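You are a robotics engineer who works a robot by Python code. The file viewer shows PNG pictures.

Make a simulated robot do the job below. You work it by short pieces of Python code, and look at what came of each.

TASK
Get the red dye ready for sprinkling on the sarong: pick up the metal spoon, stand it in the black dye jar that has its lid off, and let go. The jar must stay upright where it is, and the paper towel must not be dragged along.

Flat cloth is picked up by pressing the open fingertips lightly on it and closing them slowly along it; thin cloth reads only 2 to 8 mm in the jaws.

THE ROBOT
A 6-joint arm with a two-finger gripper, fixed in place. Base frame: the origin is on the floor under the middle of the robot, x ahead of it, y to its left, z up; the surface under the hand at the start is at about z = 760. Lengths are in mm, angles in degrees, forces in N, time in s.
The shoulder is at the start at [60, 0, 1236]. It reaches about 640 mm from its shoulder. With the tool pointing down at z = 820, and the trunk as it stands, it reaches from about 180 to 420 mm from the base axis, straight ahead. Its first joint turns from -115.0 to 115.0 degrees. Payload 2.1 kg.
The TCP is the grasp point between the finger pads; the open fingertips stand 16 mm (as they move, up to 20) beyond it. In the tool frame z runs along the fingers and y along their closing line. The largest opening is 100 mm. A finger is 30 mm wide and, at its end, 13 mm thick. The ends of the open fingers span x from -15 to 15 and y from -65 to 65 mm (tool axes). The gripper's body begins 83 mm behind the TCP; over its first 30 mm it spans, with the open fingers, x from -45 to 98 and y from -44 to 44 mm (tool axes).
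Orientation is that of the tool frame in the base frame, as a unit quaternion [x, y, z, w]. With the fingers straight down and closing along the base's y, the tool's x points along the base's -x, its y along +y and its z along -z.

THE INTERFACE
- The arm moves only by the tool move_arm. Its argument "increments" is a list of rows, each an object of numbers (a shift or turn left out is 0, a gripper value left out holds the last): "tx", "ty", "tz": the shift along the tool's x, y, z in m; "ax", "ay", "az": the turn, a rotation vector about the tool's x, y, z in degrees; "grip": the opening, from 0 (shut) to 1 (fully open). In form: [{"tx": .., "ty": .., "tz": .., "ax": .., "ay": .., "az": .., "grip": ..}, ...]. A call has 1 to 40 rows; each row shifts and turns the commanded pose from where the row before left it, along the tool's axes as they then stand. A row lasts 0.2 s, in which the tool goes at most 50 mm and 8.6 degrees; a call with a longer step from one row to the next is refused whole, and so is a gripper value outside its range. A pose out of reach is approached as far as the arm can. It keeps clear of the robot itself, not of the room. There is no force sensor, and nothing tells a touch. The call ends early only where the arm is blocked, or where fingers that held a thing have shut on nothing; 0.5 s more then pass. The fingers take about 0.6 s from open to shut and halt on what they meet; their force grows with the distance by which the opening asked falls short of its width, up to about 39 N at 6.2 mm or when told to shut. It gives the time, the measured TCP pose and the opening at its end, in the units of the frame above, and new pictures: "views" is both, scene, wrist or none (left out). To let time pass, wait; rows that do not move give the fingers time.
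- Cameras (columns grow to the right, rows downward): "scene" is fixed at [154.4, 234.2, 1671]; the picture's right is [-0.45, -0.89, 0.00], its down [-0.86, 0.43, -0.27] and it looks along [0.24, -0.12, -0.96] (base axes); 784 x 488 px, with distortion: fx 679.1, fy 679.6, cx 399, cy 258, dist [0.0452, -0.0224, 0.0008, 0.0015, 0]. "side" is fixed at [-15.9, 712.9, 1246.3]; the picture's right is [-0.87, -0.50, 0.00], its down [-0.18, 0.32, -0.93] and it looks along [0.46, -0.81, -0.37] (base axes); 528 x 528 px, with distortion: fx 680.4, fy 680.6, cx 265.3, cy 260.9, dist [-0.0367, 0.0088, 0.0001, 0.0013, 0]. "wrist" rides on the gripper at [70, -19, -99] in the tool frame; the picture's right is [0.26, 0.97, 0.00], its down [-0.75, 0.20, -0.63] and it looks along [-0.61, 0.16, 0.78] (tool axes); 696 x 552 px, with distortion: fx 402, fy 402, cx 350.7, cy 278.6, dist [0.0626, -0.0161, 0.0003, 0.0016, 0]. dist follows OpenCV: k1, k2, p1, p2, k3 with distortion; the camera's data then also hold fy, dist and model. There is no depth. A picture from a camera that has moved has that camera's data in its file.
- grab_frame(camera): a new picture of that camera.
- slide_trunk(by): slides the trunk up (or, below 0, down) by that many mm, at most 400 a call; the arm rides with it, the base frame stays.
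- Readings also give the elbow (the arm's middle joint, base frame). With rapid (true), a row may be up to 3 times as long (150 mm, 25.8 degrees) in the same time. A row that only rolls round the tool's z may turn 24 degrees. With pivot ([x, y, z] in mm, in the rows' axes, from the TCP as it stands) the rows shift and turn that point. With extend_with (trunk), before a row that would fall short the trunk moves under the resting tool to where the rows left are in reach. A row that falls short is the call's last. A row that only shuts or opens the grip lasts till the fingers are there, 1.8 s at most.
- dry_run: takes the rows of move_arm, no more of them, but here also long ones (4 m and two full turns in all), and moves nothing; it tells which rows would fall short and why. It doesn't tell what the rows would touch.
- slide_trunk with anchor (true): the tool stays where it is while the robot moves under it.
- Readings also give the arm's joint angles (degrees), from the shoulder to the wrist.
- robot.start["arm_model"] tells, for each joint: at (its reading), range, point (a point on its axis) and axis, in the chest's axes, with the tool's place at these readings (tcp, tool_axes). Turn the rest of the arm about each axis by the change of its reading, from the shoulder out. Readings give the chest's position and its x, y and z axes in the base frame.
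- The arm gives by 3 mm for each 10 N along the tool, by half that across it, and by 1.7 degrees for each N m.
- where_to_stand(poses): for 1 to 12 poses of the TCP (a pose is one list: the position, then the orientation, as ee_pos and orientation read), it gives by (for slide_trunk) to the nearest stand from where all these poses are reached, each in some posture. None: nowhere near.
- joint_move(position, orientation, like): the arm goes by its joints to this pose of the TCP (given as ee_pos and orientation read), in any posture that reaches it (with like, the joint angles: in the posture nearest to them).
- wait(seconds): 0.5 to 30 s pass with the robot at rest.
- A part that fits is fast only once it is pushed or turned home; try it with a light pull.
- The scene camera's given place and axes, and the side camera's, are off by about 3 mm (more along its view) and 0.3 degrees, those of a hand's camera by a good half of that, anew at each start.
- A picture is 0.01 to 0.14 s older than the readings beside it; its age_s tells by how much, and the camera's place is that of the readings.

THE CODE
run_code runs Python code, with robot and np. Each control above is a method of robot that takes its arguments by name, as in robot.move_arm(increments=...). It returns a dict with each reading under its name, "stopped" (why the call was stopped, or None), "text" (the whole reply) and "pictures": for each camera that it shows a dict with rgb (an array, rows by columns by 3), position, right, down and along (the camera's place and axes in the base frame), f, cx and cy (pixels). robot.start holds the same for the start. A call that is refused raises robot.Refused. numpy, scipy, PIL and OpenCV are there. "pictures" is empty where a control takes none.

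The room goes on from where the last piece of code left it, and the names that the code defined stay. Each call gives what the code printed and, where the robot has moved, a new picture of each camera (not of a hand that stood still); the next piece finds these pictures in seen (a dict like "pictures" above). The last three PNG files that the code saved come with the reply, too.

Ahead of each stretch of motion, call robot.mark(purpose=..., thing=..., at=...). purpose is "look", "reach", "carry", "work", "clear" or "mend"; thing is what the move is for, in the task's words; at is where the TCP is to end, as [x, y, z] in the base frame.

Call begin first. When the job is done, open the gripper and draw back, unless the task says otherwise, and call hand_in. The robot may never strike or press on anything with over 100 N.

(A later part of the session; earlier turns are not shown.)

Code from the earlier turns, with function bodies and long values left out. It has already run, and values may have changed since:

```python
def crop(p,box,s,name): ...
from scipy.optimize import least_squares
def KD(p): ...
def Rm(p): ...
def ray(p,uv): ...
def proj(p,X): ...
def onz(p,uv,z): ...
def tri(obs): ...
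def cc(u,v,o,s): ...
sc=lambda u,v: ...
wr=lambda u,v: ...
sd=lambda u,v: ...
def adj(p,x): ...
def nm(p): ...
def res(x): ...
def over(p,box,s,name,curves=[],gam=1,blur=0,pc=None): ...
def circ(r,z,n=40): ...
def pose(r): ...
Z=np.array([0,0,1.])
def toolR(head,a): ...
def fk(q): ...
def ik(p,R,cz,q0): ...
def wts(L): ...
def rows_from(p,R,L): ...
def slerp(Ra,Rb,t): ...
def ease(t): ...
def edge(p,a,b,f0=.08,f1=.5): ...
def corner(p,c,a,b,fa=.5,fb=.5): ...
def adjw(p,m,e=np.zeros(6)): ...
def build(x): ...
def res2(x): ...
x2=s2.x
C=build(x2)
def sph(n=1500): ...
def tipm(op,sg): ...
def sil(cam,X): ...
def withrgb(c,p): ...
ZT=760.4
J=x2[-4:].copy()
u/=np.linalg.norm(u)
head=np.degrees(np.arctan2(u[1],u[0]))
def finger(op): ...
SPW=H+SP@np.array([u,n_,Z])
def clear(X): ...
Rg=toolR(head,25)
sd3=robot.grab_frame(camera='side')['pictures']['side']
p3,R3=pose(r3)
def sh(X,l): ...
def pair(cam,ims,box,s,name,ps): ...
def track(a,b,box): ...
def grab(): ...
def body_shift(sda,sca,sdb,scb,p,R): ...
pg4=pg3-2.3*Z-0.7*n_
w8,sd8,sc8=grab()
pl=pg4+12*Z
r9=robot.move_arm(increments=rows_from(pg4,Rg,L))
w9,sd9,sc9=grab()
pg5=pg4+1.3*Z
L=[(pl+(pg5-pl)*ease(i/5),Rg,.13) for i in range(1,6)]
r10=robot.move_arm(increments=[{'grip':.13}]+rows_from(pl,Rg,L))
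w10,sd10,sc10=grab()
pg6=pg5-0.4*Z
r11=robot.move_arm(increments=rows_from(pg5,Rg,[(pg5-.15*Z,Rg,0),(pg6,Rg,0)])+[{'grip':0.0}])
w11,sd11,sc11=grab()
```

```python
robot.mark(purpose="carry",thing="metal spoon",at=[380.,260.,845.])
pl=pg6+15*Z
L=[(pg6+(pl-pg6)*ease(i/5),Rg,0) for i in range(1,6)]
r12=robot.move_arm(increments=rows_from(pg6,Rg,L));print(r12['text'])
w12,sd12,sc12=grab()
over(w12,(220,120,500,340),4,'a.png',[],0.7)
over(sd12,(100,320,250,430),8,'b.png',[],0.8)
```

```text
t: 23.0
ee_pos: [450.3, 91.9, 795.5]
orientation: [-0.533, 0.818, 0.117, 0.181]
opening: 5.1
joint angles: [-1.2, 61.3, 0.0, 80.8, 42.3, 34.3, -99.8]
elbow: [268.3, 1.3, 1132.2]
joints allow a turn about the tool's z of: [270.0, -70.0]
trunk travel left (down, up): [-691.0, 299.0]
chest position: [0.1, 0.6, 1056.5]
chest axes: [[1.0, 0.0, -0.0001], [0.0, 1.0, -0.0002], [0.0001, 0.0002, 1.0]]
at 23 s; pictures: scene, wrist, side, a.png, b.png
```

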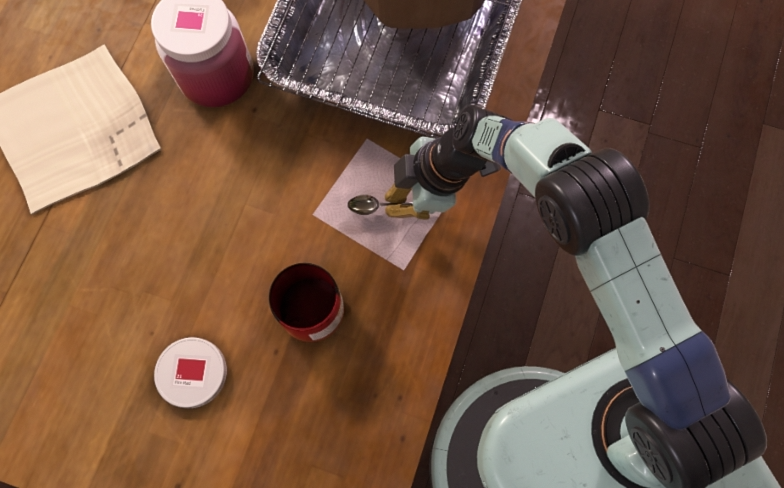

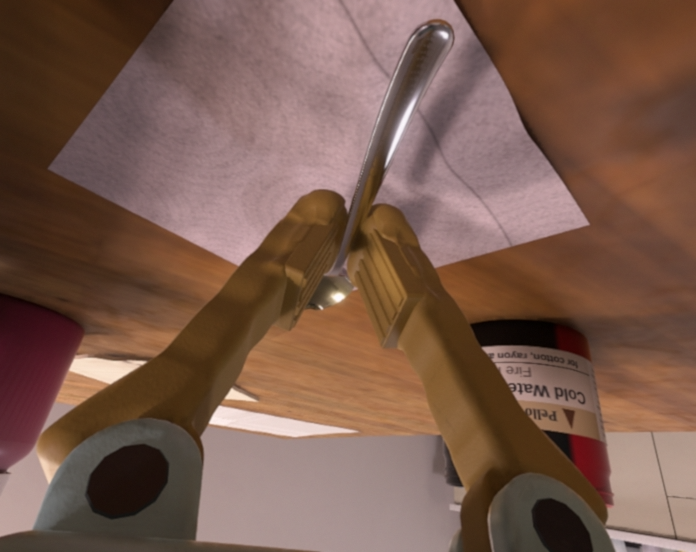

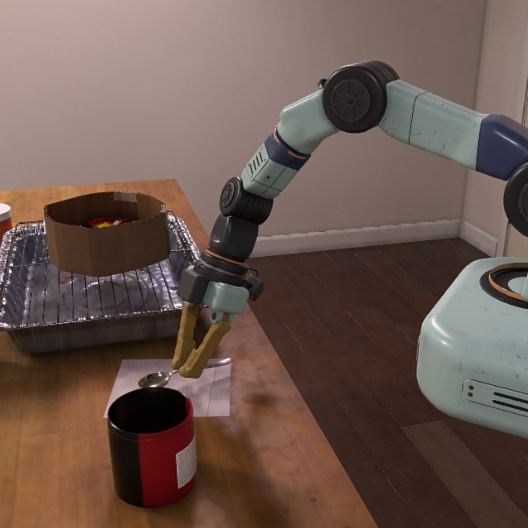

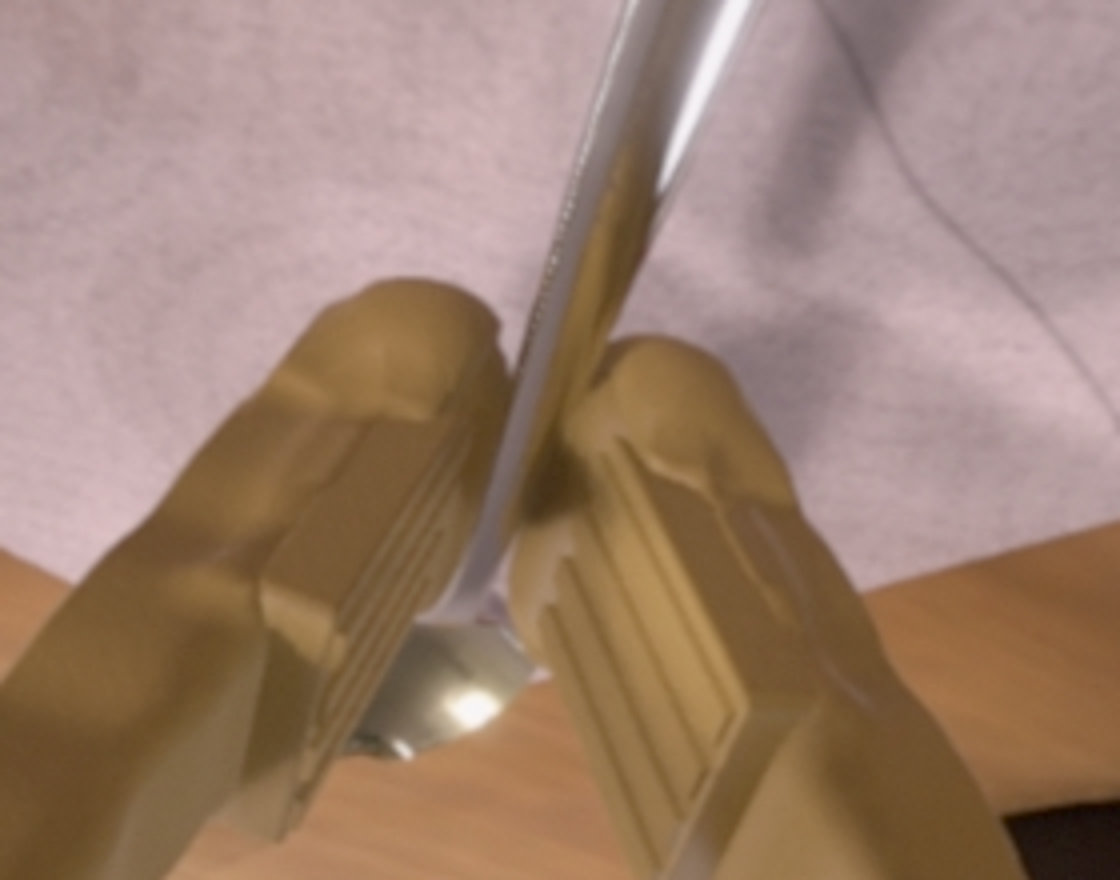

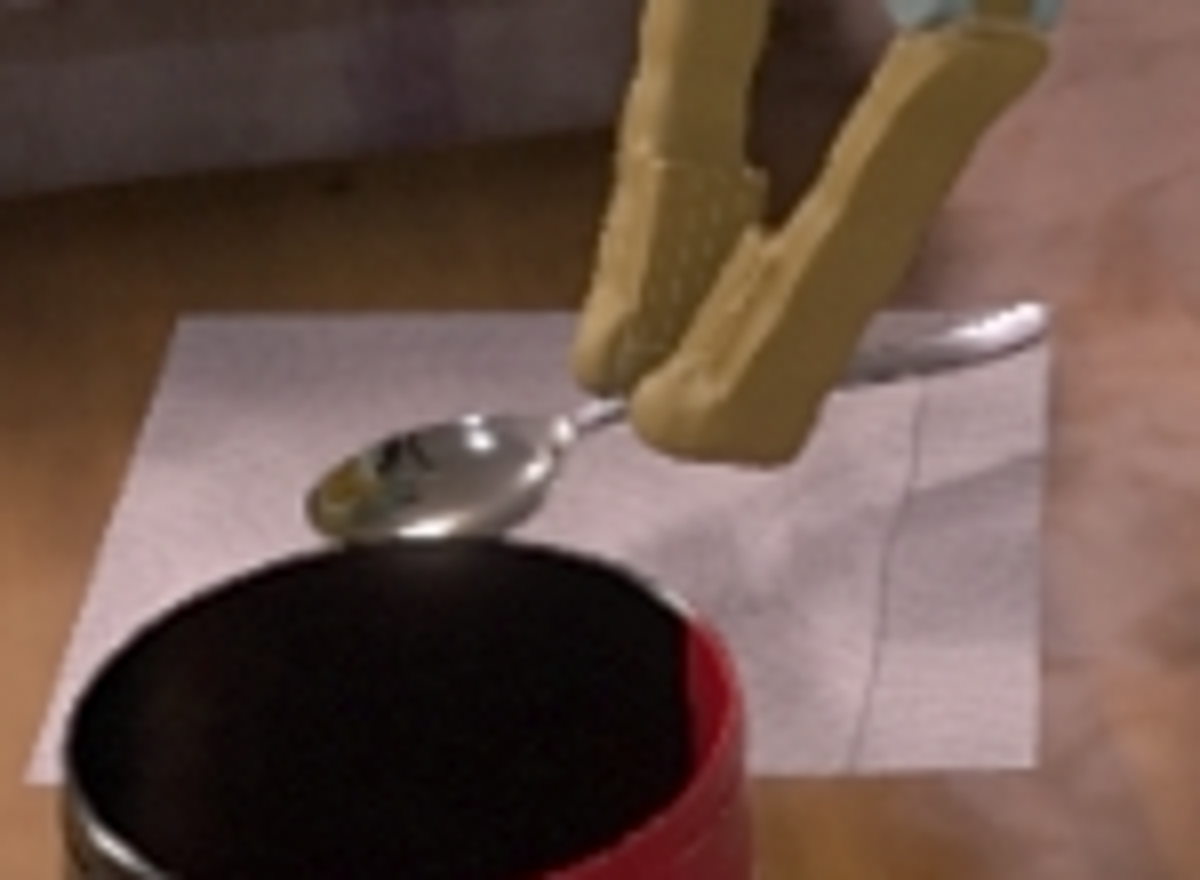

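```python
p12,R12=pose(r12);pm=np.array([451.0,92.0,795.6])
c12=adjw(w12,x2[12:18])
tip,e=tri([(C['sd'],cc(312,515,(100,320),8)),(C['sc'],(347.3,204.5))]);print(tip,e,R12.inv().apply(tip-pm))
end,e=tri([(C['sd'],cc(1048,312,(100,320),8)),(c12,(441,20))]);print(end,e,R12.inv().apply(end-pm))
SPW2=SPW+(-3*u+15.2*Z)
spt=R12.inv().apply(SPW2-pm)
def finger(op):
    out=[]
    for sg in(1,-1):
        yc=op/2+6.8;zc=-75+np.sqrt(88.5**2-(yc-31.8)**2)
        out+= [sph(120)*6.8+[xx,sg*yc,zc] for xx in(-9.5,8.5)]
        for f in np.linspace(0,.9,40):
            zz=zc+(-75-zc)*f;yo=yc+7.5+(43-yc-7.5)*f;w=13-3*min(1,f*4)
            out.append(np.array([[a,sg*b,zz] for a in(-w,w) for b in(yo,yo-10)]))
    return np.vstack(out)
FW=pm+R12.apply(finger(5.1))
over(withrgb(C['sd'],sd12),(130,290,250,400),10,'a.png',[(FW,'cyan'),(SPW2,'yellow')],0.8)
over(c12,(100,0,600,520),2,'b.png',[(FW,'cyan'),(SPW2,'yellow')],0.8)
F=finger(14)
for zt in(764,769,774):
  o=[]
  for b in(12,18,24,30,35):
    Rj=toolR(head+92,25-90+b);uj=np.array([np.cos(np.radians(head+92)),np.sin(np.radians(head+92)),0])
    zz=zt-Rj.apply(spt)[:,2].min();best=max((clear(np.vstack([Rj.apply(F),Rj.apply(spt)])+np.r_[J[:2],zz]+d*uj),d) for d in range(-30,20))
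    low=Rj.apply(spt)[Rj.apply(spt)[:,2].argmin()]@uj+best[1]
    o.append((b,float(round(best[0],1)),best[1],round(low),round(zz)))
  print(zt,o)
```

```text
[481.67 157.51 787.08] [array([0.2, 0.1]), array([-0.2, -0.1])] [-62.01  -1.56  38.18]
[424.42  33.92 777.85] [array([0.1, 0.1]), array([-0.6,  0.4])] [ 65.4    0.86 -10.79]
764 [(12, 1.5, -14, -9, 836), (18, 3.1, -12, 0, 836), (24, 3.9, -10, 10, 834), (30, 3.0, -6, 21, 831), (35, 1.4, -1, 32, 829)]
769 [(12, 4.0, -11, -6, 841), (18, 5.6, -10, 2, 841), (24, 6.3, -9, 11, 839), (30, 5.9, -6, 21, 836), (35, 4.3, -2, 31, 834)]
774 [(12, 6.5, -8, -3, 846), (18, 7.7, -7, 5, 846), (24, 8.2, -6, 14, 844), (30, 8.5, -6, 21, 841), (35, 7.2, -3, 30, 839)]
at 23 s; pictures: a.png, b.png
```

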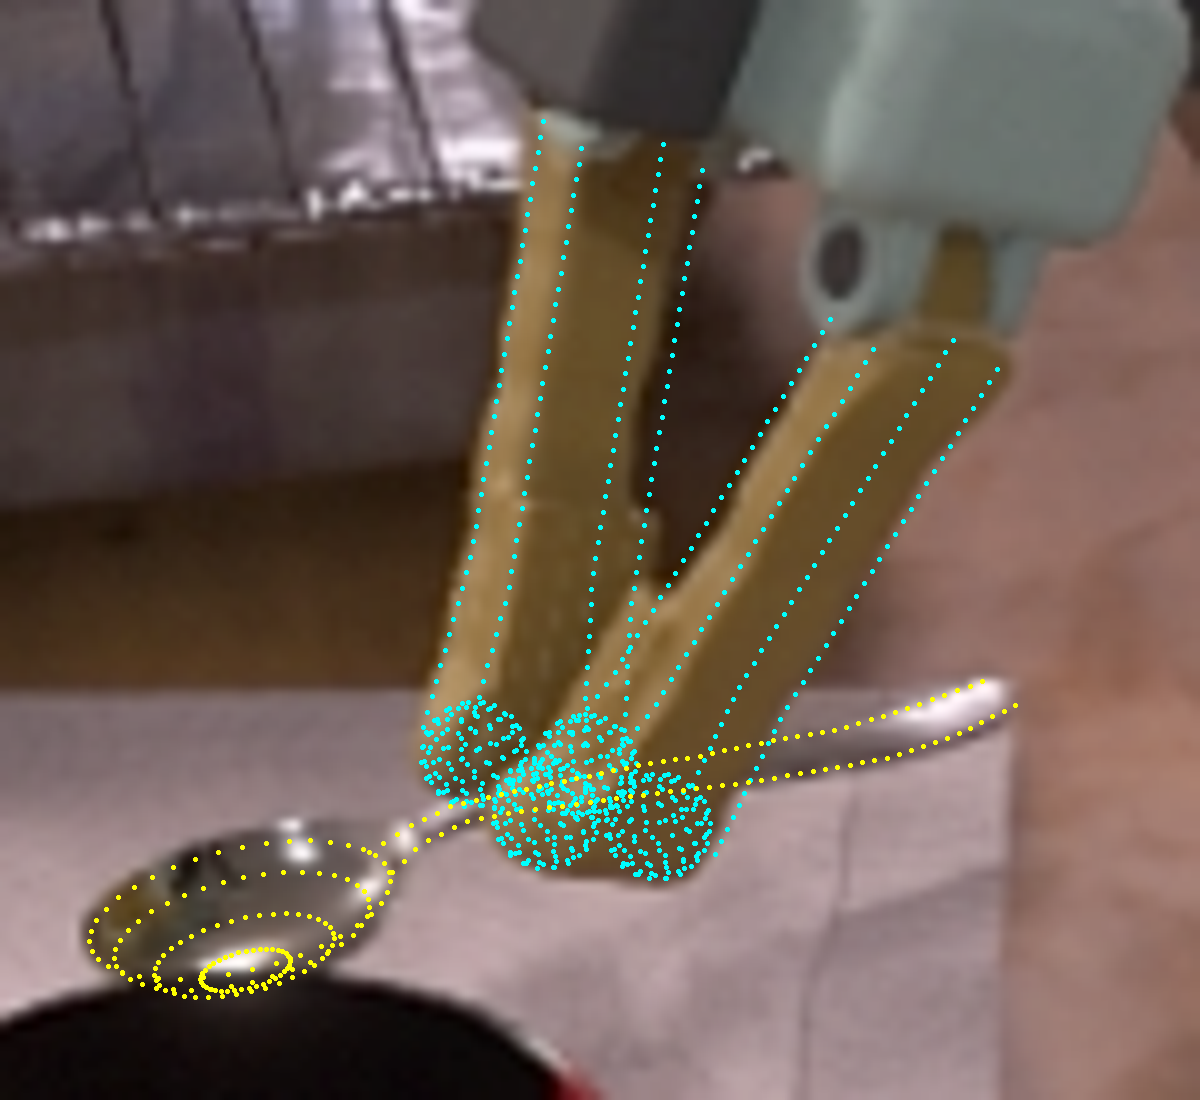

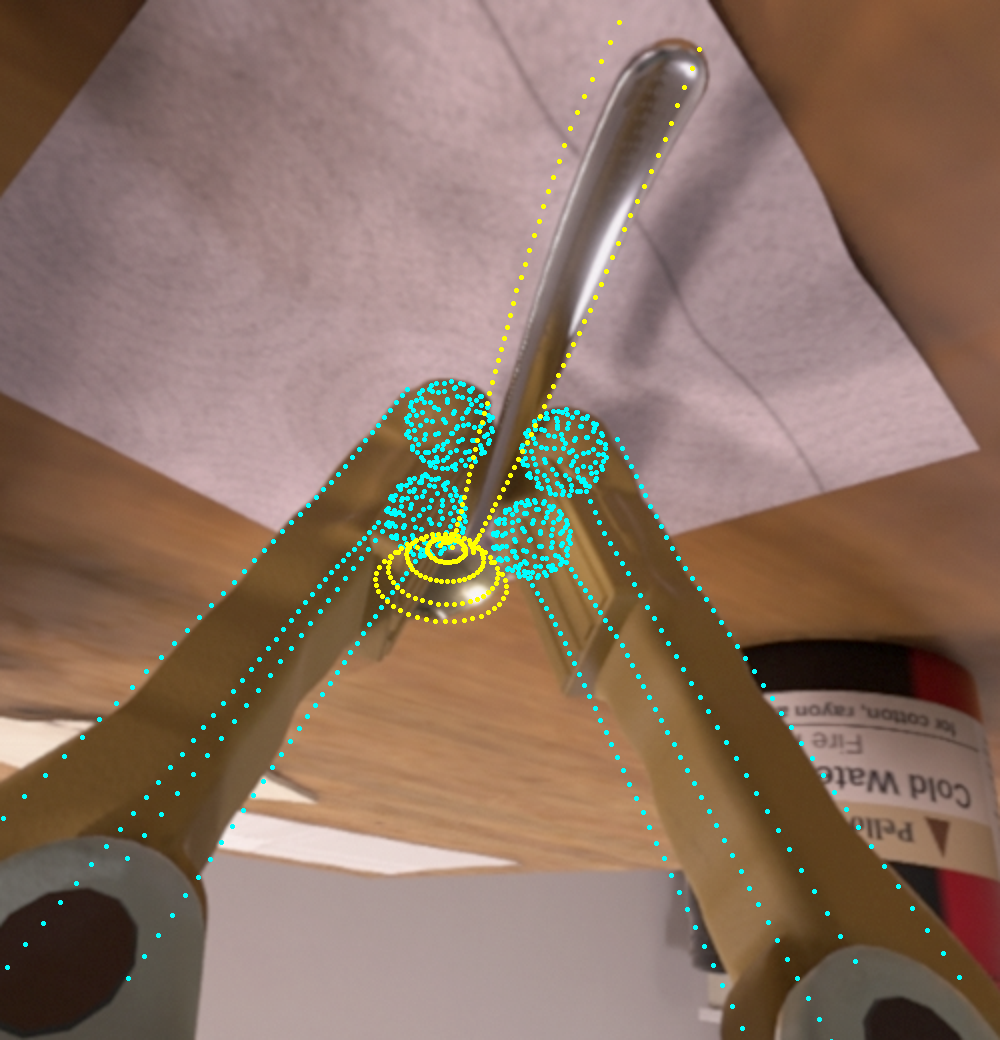

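```python
b=23;hj=head+92;aj=25-90+b;Rj=toolR(hj,aj);uj=np.array([np.cos(np.radians(hj)),np.sin(np.radians(hj)),0]);nj=np.cross(Z,uj)
pj=np.r_[J[:2],838.5]-9*uj;pa=pj+98*Z
body=np.array([[x_,y_,z_] for x_ in(-45,0,40,100) for y_ in(-46,0,46) for z_ in(-80,-135)])
N=26;L=[];q=np.array(r12['joint angles'])
c1=pl+np.array([-8,0,110]);c2=np.array([400,185,945.])
for i in range(1,N+1):
    t=ease(i/N);pp=(1-t)**3*pl+3*t*(1-t)**2*c1+3*t*t*(1-t)*c2+t**3*pa
    tr=ease((i-1.5)/(N-1.5));RR=toolR(head+92*tr,25+(aj-25)*tr);L.append((pp,RR,0))
    X=pp+RR.apply(np.vstack([spt,finger(5),body]))
    rj=np.hypot(X[:,0]-J[0],X[:,1]-J[1]);dj=np.hypot(np.maximum(rj-45,0),np.maximum(X[:,2]-J[2],0)).min()
    e1=(X[:,:2]-[478,-20])@np.array([.715,.699]);e2=(X[:,:2]-[478,-20])@np.array([.699,-.715])
    dt=np.sqrt(np.minimum(e1,0)**2+np.minimum(e2,0)**2+np.maximum(X[:,2]-832,0)**2).min()
    q,e=ik(pp,RR,1056.5,q)
    if i%2==0: print(i,pp.round(),'jar',round(dj),'tray',round(dt),'table',round(X[:,2].min()-ZT),q.round(),round(e,1))
Lc=L
print(robot.dry_run(increments=rows_from(pl,Rg,L+[(pj,Rj,0)]))['text'])
```

```text
2 [452.  91. 800.] jar 99 tray 37 table 19 [ -1.  61.  -0.  81.  42.  35. -99.] 0.0
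4 [451.  92. 813.] jar 95 tray 39 table 32 [ -2.  58.   0.  80.  36.  38. -95.] 0.0
6 [448.  95. 833.] jar 87 tray 49 table 48 [ -4.  56.   0.  76.  27.  44. -89.] 0.0
8 [443. 103. 857.] jar 73 tray 72 table 66 [ -8.  54.  -0.  70.  17.  53. -84.] 0.0
10 [435. 117. 880.] jar 54 tray 91 table 83 [-14.  53.   0.  64.   8.  62. -81.] 0.0
12 [426. 136. 901.] jar 35 tray 121 table 97 [-21.  53.  -0.  58.  -1.  69. -81.] 0.0
14 [416. 160. 918.] jar 24 tray 154 table 107 [-30.  52.  -0.  56. -10.  73. -81.] 0.0
16 [406. 185. 929.] jar 23 tray 187 table 112 [-38.  51.  -0.  57. -19.  74. -82.] 0.0
18 [397. 210. 935.] jar 24 tray 217 table 112 [-46.  49.   0.  61. -27.  71. -81.] 0.0
20 [390. 231. 937.] jar 22 tray 240 table 111 [-52.  48.  -0.  67. -36.  68. -79.] 0.0
22 [386. 247. 937.] jar 20 tray 254 table 108 [-56.  47.   0.  72. -43.  64. -76.] 0.0
24 [384. 256. 937.] jar 18 tray 261 table 107 [-59.  47.  -0.  75. -48.  62. -73.] 0.0
26 [383. 259. 936.] jar 18 tray 264 table 106 [-59.  47.   0.  76. -49.  61. -72.] 0.0
every row is in reach
at 23 s; pictures: scene, wrist, side
```

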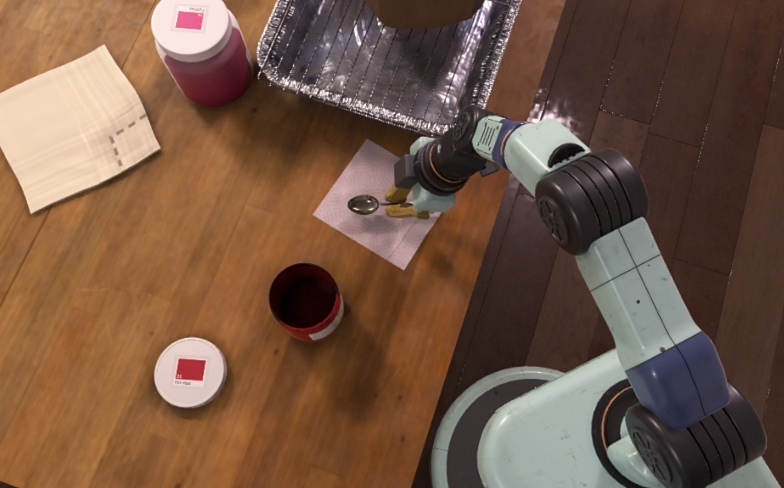

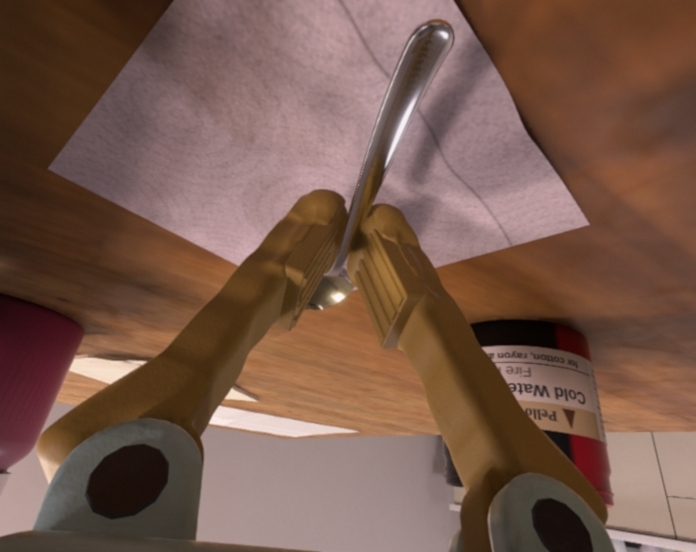

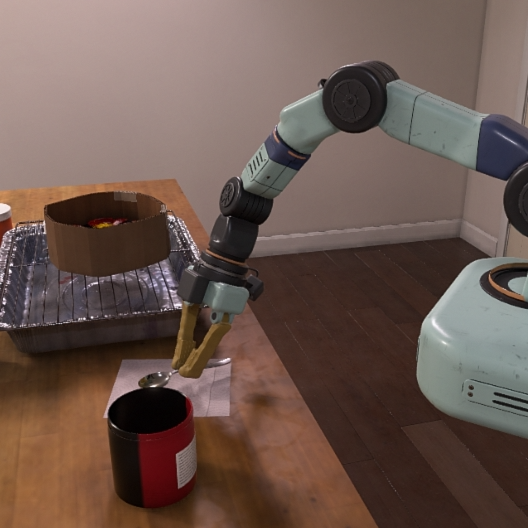

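```python
robot.mark(purpose="carry",thing="metal spoon",at=[float(v) for v in pj])
rows=rows_from(pl,Rg,Lc);print(max(np.linalg.norm([r['ax'],r['ay'],r['az']]) for r in rows))
r13=robot.move_arm(increments=rows);print(r13['text'],pa,Rj.as_quat())
w13,sd13,sc13=grab()
p13,R13=pose(r13);c13=adjw(w13,x2[12:18])
FW=p13+R13.apply(finger(5.1));SW=p13+R13.apply(spt)
over(c13,(220,120,480,380),4,'a.png',[(circ(J[3],J[2]),'white'),(circ(41,763),'cyan'),(circ(41,783),'yellow')],0.45)
over(withrgb(C['sd'],sd13),(80,240,280,460),5,'b.png',[(FW[::3],'cyan'),(SW[::2],'yellow'),(circ(J[3],J[2]),'white')],0.8)
over(withrgb(C['sc'],sc13),(240,230,380,370),7,'c.png',[(FW[::3],'cyan'),(SW[::2],'yellow'),(circ(J[3],J[2]),'white')],0.7)
```

```text
7.287052084594644
t: 28.5
ee_pos: [383.0, 260.5, 936.8]
orientation: [0.916, -0.178, 0.353, 0.067]
opening: 5.1
joint angles: [-59.5, 47.0, 0.0, 75.9, -49.4, 60.8, -71.8]
elbow: [149.5, 154.7, 1183.2]
joints allow a turn about the tool's z of: [240.0, -100.0]
trunk travel left (down, up): [-691.0, 299.0]
chest position: [0.1, 0.7, 1056.5]
chest axes: [[1.0, 0.0, -0.0001], [0.0, 1.0, -0.0003], [0.0001, 0.0003, 1.0]] [382.84 259.47 936.5 ] [ 0.92 -0.18  0.35  0.07]
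at 29 s; pictures: scene, wrist, side, a.png, b.png, c.png
```

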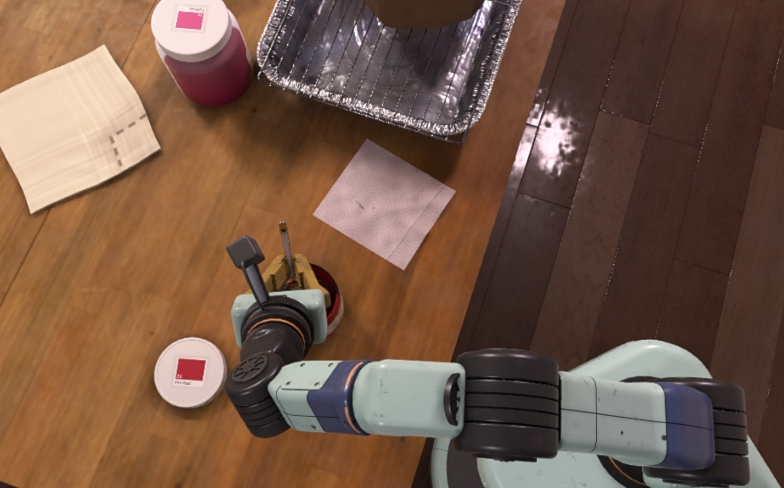

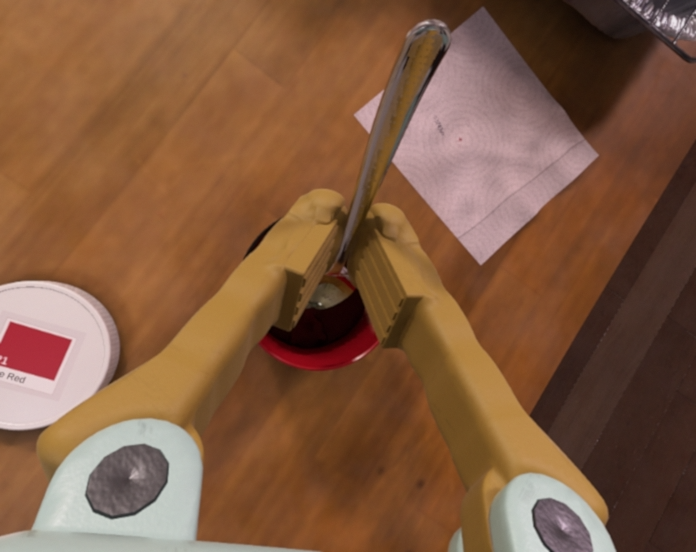

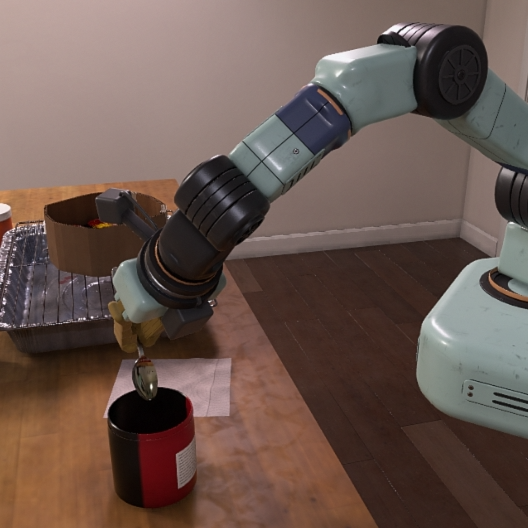

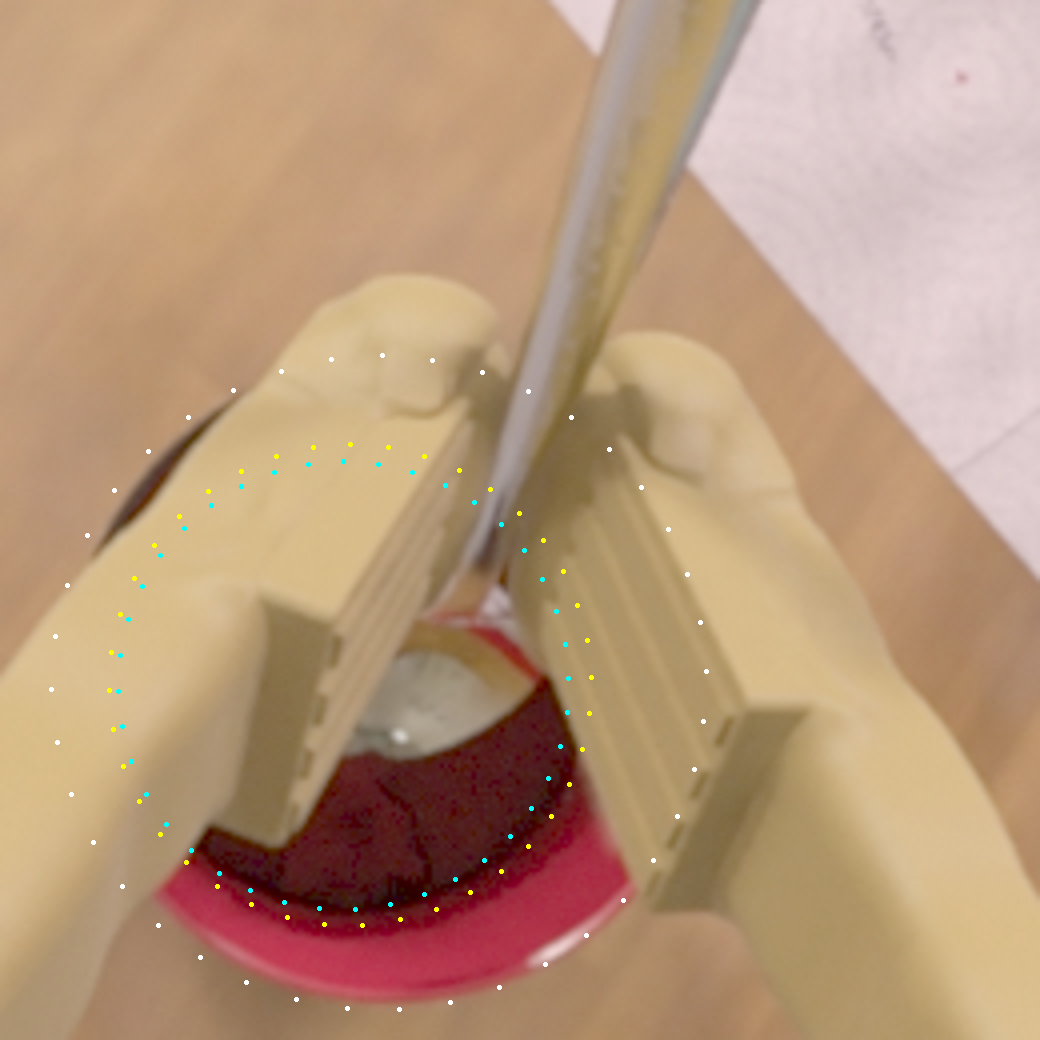

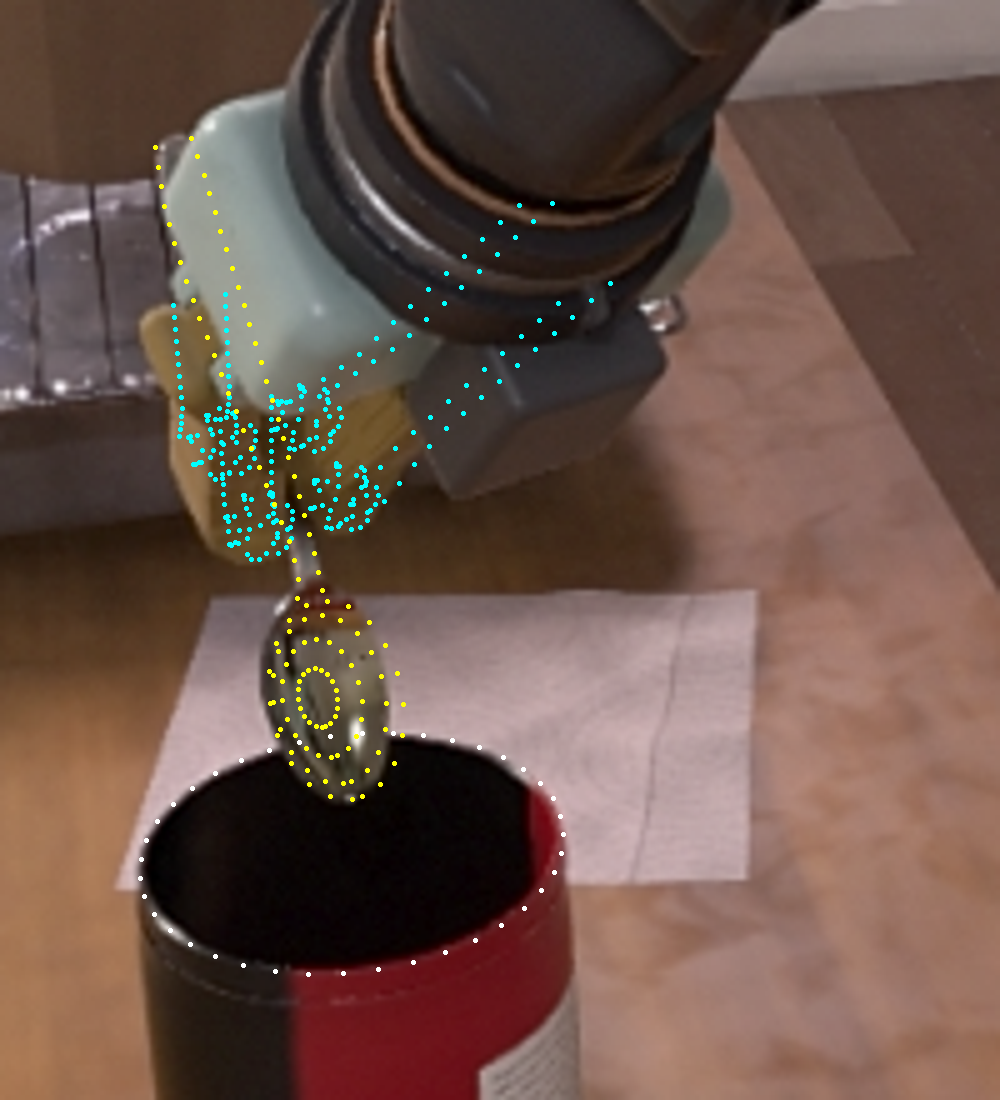

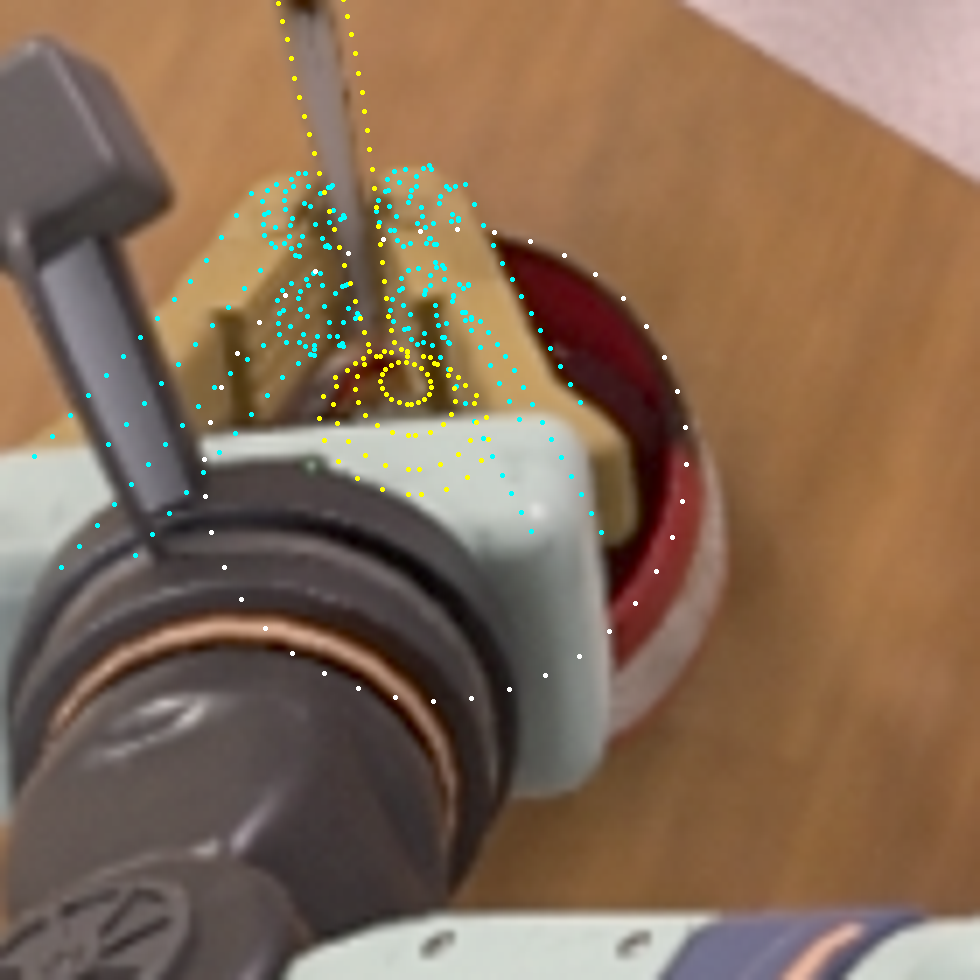

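```python
def cyl(cam,uv,r):
    o,d=ray(cam,uv);o2=o[:2]-J[:2];t=np.roots([d[:2]@d[:2],2*o2@d[:2],o2@o2-r*r]).real.max();return (o+t*d)[2].round(1)
for r in(40,41,42):
    print(r,[cyl(C['sc'],cc(*q,(240,230),7),r) for q in((572,351),(610,366),(645,397))],[cyl(C['sc'],cc(*q,(260,255),10),r) for q in((620,248),(700,290),(215,500))])
over(withrgb(C['sc'],sc13),(300,255,350,315),16,'a.png',[(circ(41,763,80),'cyan'),(circ(41,773,80),'lime'),(circ(41,783,80),'yellow'),(circ(J[3],J[2],80),'white')],0.45)
over(c13,(250,280,390,380),8,'b.png',[(circ(J[3],J[2]),'white'),(circ(41,763),'cyan'),(circ(41,773),'lime'),(circ(41,783),'yellow')],0.45,0.6)
print('tip z now',SW[:,2].min())
```

```text
40 [np.float64(778.1), np.float64(780.9), np.float64(775.5)] [np.float64(781.1), np.float64(783.3), np.float64(777.0)]
41 [np.float64(773.0), np.float64(774.4), np.float64(766.4)] [np.float64(776.0), np.float64(775.4), np.float64(772.0)]
42 [np.float64(768.1), np.float64(768.3), np.float64(758.1)] [np.float64(771.0), np.float64(768.1), np.float64(767.1)]
tip z now 866.5391919396229
at 29 s; pictures: a.png, b.png
```

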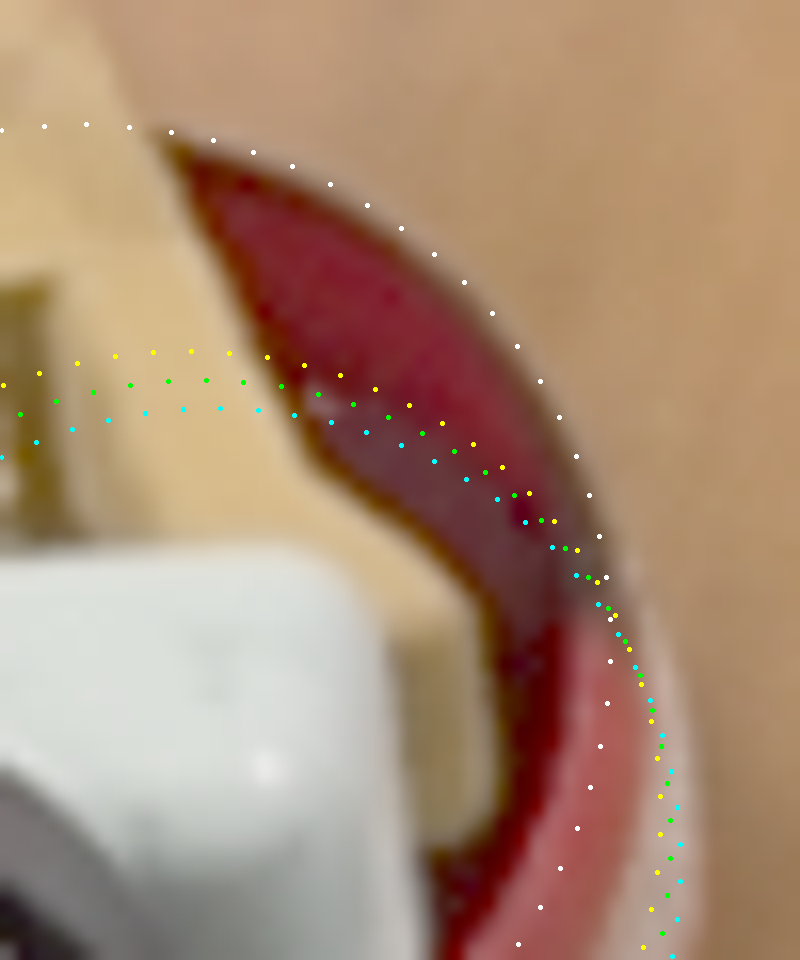

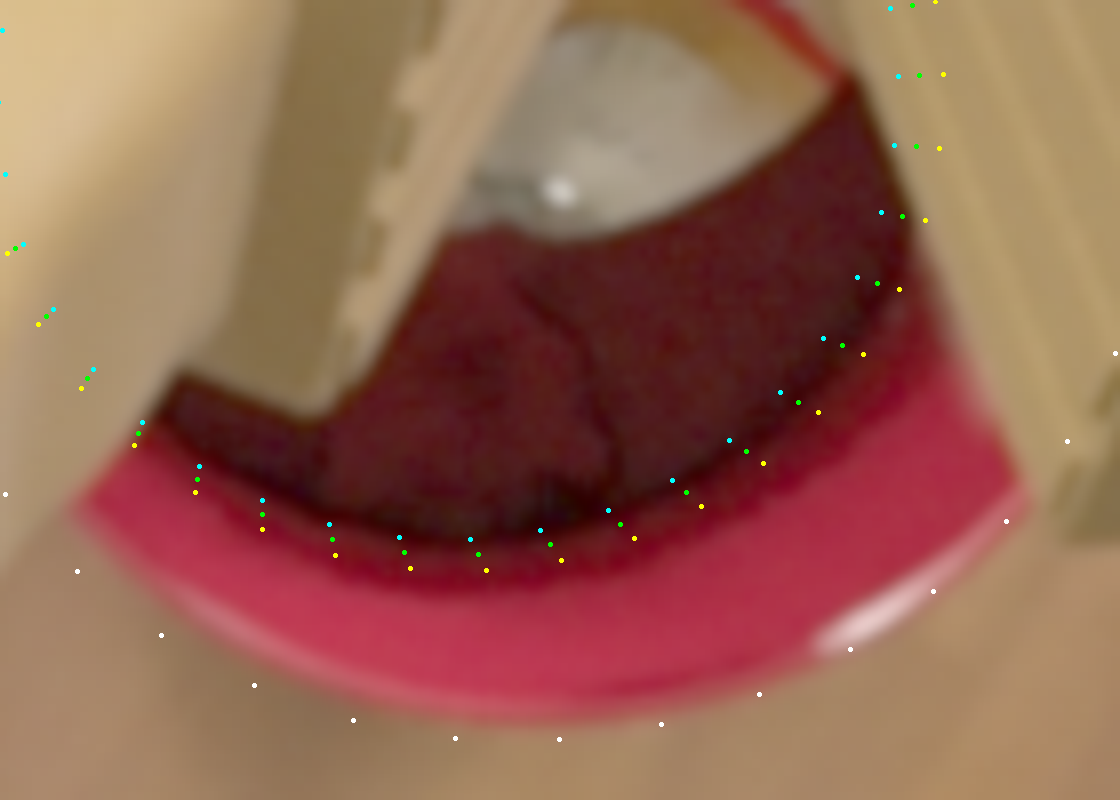

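```python
pj=np.r_[J[:2],847.5]-7*uj+1.2*nj
robot.mark(purpose="carry",thing="metal spoon",at=[float(v) for v in pj])
N=12;L=[(pa+(pj-pa)*ease((i/N)**0.8),Rj,0) for i in range(1,N+1)]
r14=robot.move_arm(increments=rows_from(pa,Rj,L));print(r14['text'],pj)
w14,sd14,sc14=grab()
p14,R14=pose(r14);c14=adjw(w14,x2[12:18])
print('chest',track(sd13,sd14,(440,330,525,425)),'jar',track(sd13,sd14,(112,450,200,510)))
over(c14,(170,100,520,440),3,'a.png',[(circ(J[3],J[2]),'white'),(circ(41,763),'cyan'),(circ(41,773),'lime'),(circ(41,783),'yellow')],0.5)
over(sd14,(80,320,280,520),5,'b.png',[],0.7)
a=np.hstack([w['rgb'][0:330,280:470] for w in(w13,w14)]);crop({'rgb':a},(0,0,380,330),3,'c.png')
```

```text
t: 31.3
ee_pos: [379.7, 260.5, 847.6]
orientation: [0.916, -0.178, 0.353, 0.067]
opening: 5.1
joint angles: [-59.8, 60.4, 0.0, 76.8, -57.0, 52.3, -57.9]
elbow: [162.5, 178.9, 1137.2]
joints allow a turn about the tool's z of: [230.0, -110.0]
trunk travel left (down, up): [-691.0, 299.0]
chest position: [-0.0, 0.8, 1056.5]
chest axes: [[1.0, 0.0, 0.0], [0.0, 1.0, -0.0003], [0.0, 0.0003, 1.0]] [380.54 259.09 847.5 ]
chest (0.999, array([0.21, 0.02])) jar (0.999, array([0.05, 0.02]))
at 31 s; pictures: scene, wrist, side, a.png, b.png, c.png
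```

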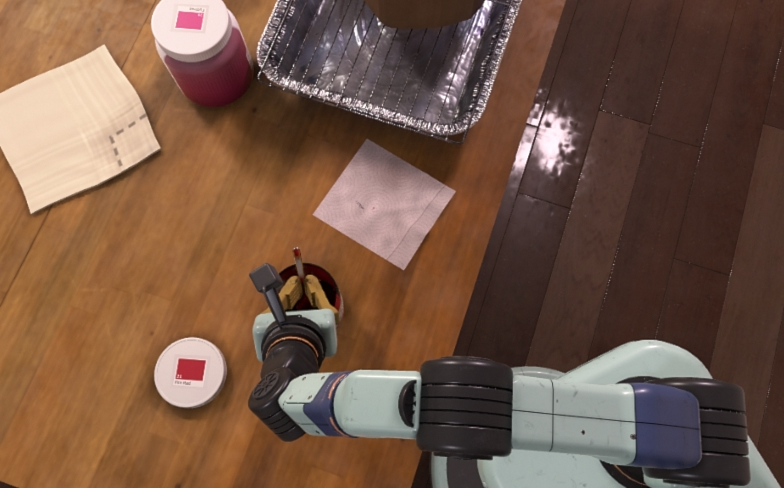

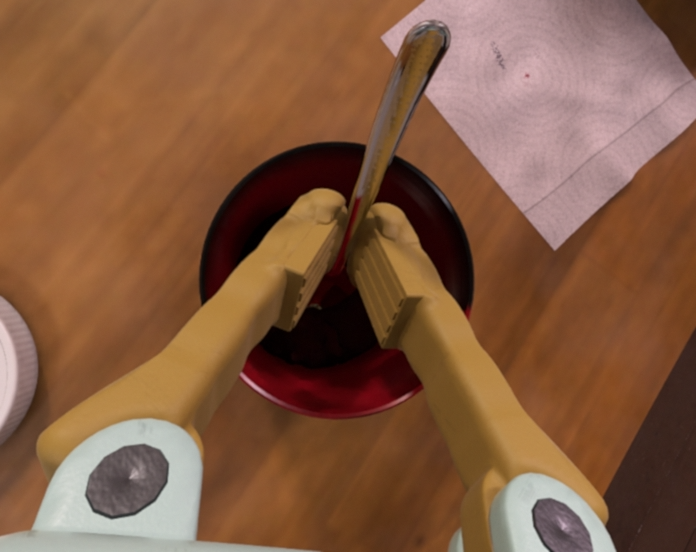

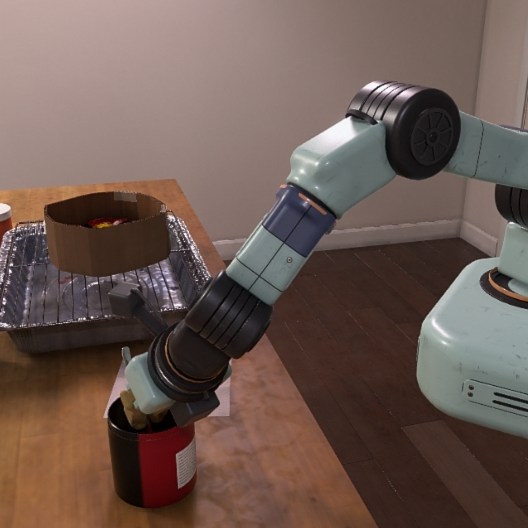

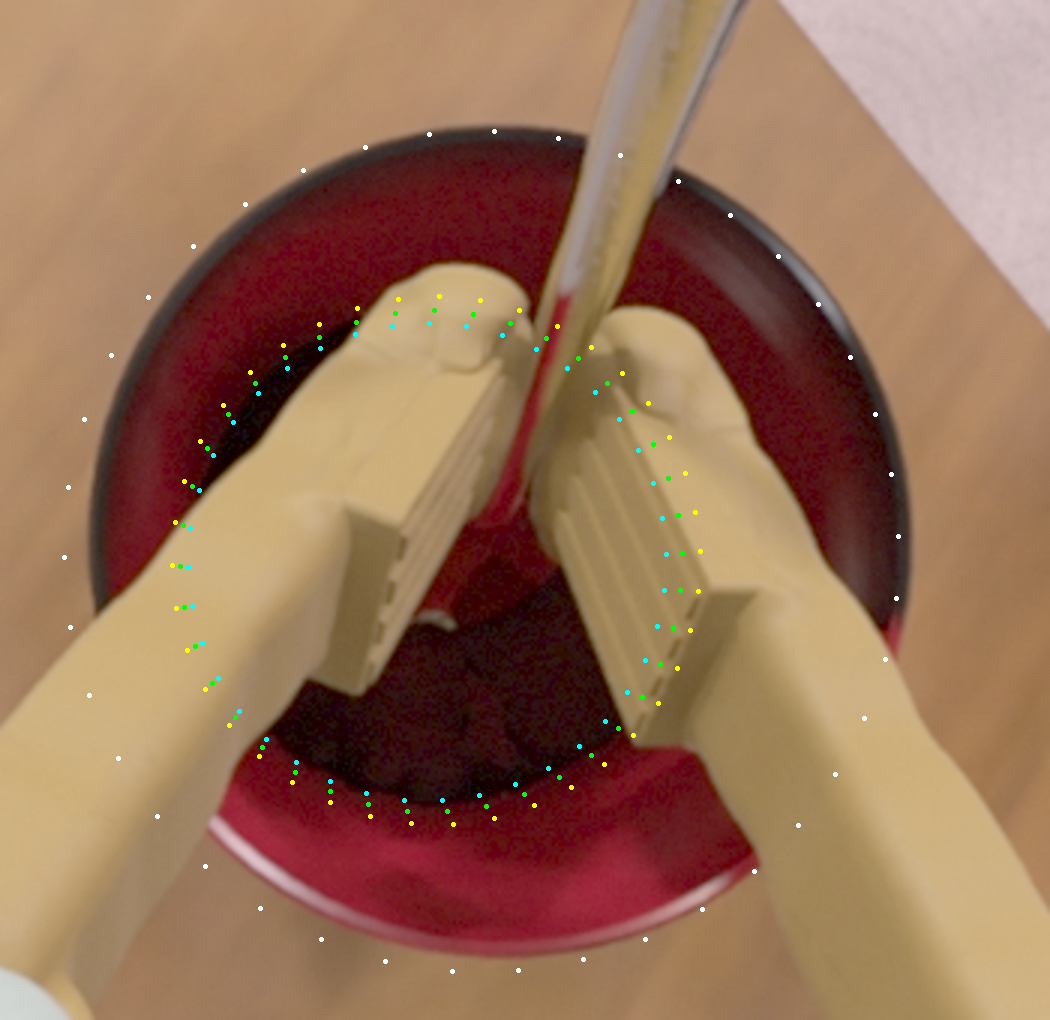

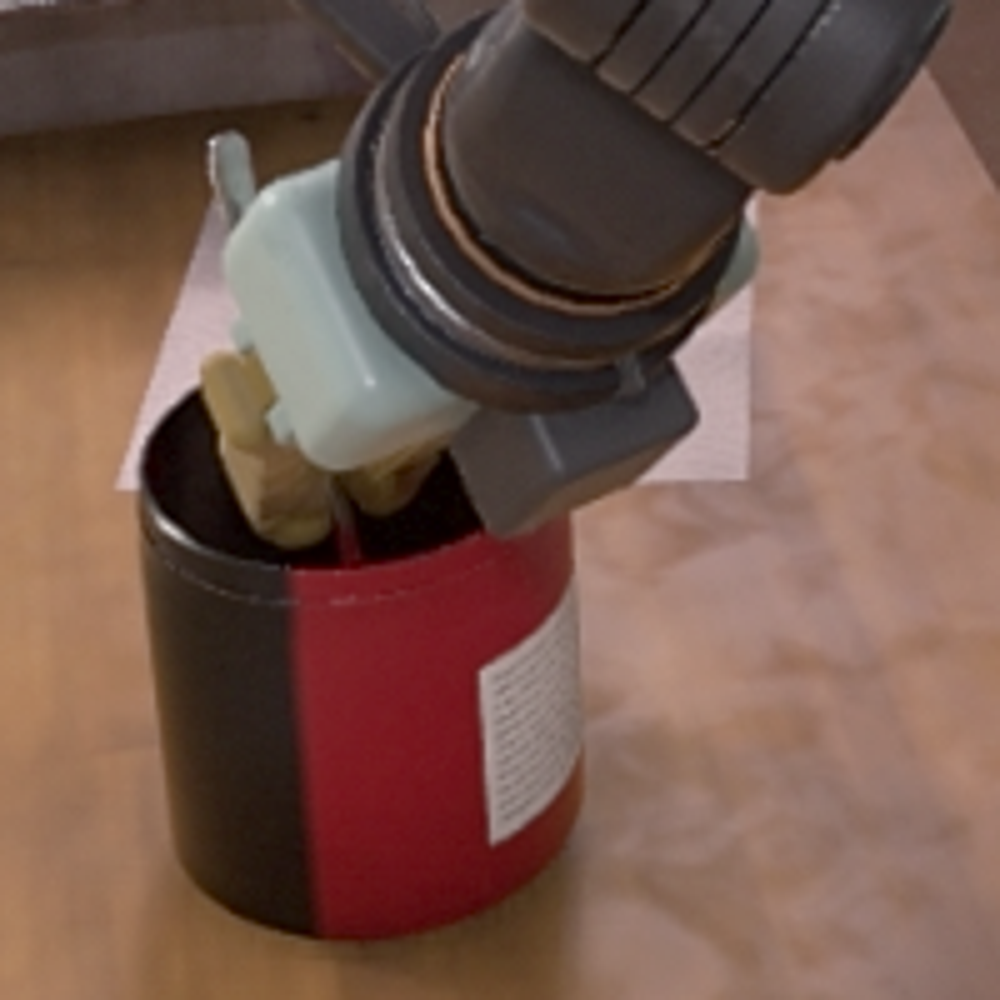

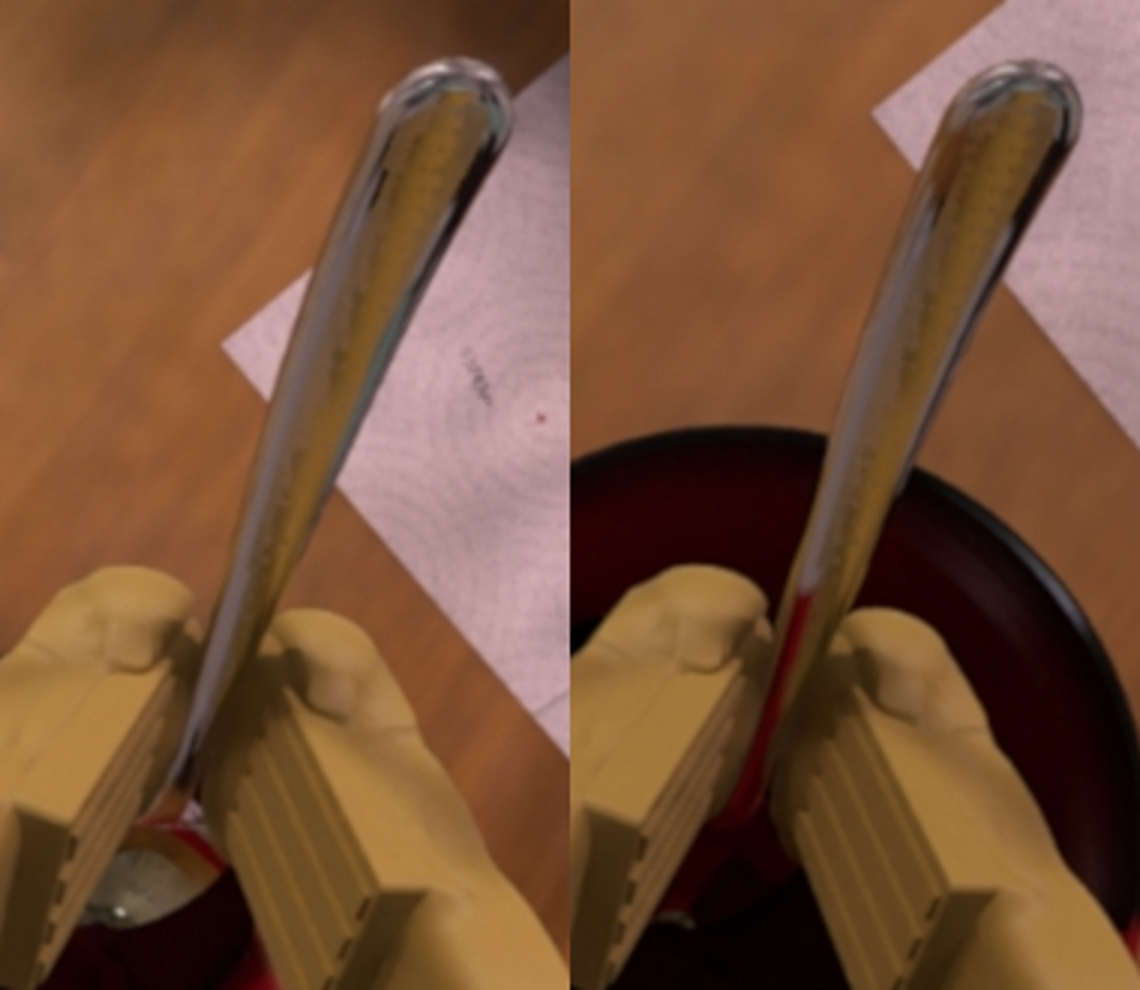

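```python
def fitc(q,r=None,z=None):
    q=[cc(*a,(170,100),3) for a in q]
    f=lambda v:[np.hypot(*(onz(c14,a,v[2] if z is None else z)[:2]-v[:2]))-(r if z is None else v[2]) for a in q]
    s=least_squares(f,[375,262,780 if z is None else 42]);return s.x,np.abs(s.fun).max()
ro=fitc([(89,530),(490,125),(912,540),(500,958),(205,245),(790,240),(210,830),(750,868)],z=J[2]);print('outer',ro)
print('inner',fitc([(104,530),(490,141),(895,540),(500,940),(217,256),(778,252),(222,816),(740,853)],z=J[2]))
for r in(40,41,42):print(r,fitc([(215,440),(262,375),(350,322),(275,742),(330,782),(440,803),(530,790),(620,735)],r=r))
for dz in(3,5,7):
    print(dz,[(d,round(float(clear(np.vstack([Rj.apply(finger(14)),Rj.apply(spt)])+np.r_[J[:2],847.5-dz]+d*uj)),1)) for d in(-5,-7,-9,-11)])
```

```text
outer (array([375.45, 260.7 ,  42.37]), np.float64(0.3273986631605297))
inner (array([375.55, 260.93,  40.65]), np.float64(0.3362184376782338))
40 (array([375.37, 261.6 , 779.22]), np.float64(0.49301223770957847))
41 (array([375.4 , 261.12, 774.43]), np.float64(0.5053375424323221))
42 (array([375.43, 260.64, 769.64]), np.float64(0.517662848698798))
3 [(-5, 7.8), (-7, 7.9), (-9, 6.3), (-11, 4.8)]
5 [(-5, 6.7), (-7, 7.4), (-9, 6.3), (-11, 4.8)]
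7 [(-5, 5.5), (-7, 6.3), (-9, 6.3), (-11, 4.8)]
at 31 s; pictures: none, as the robot has not moved
```

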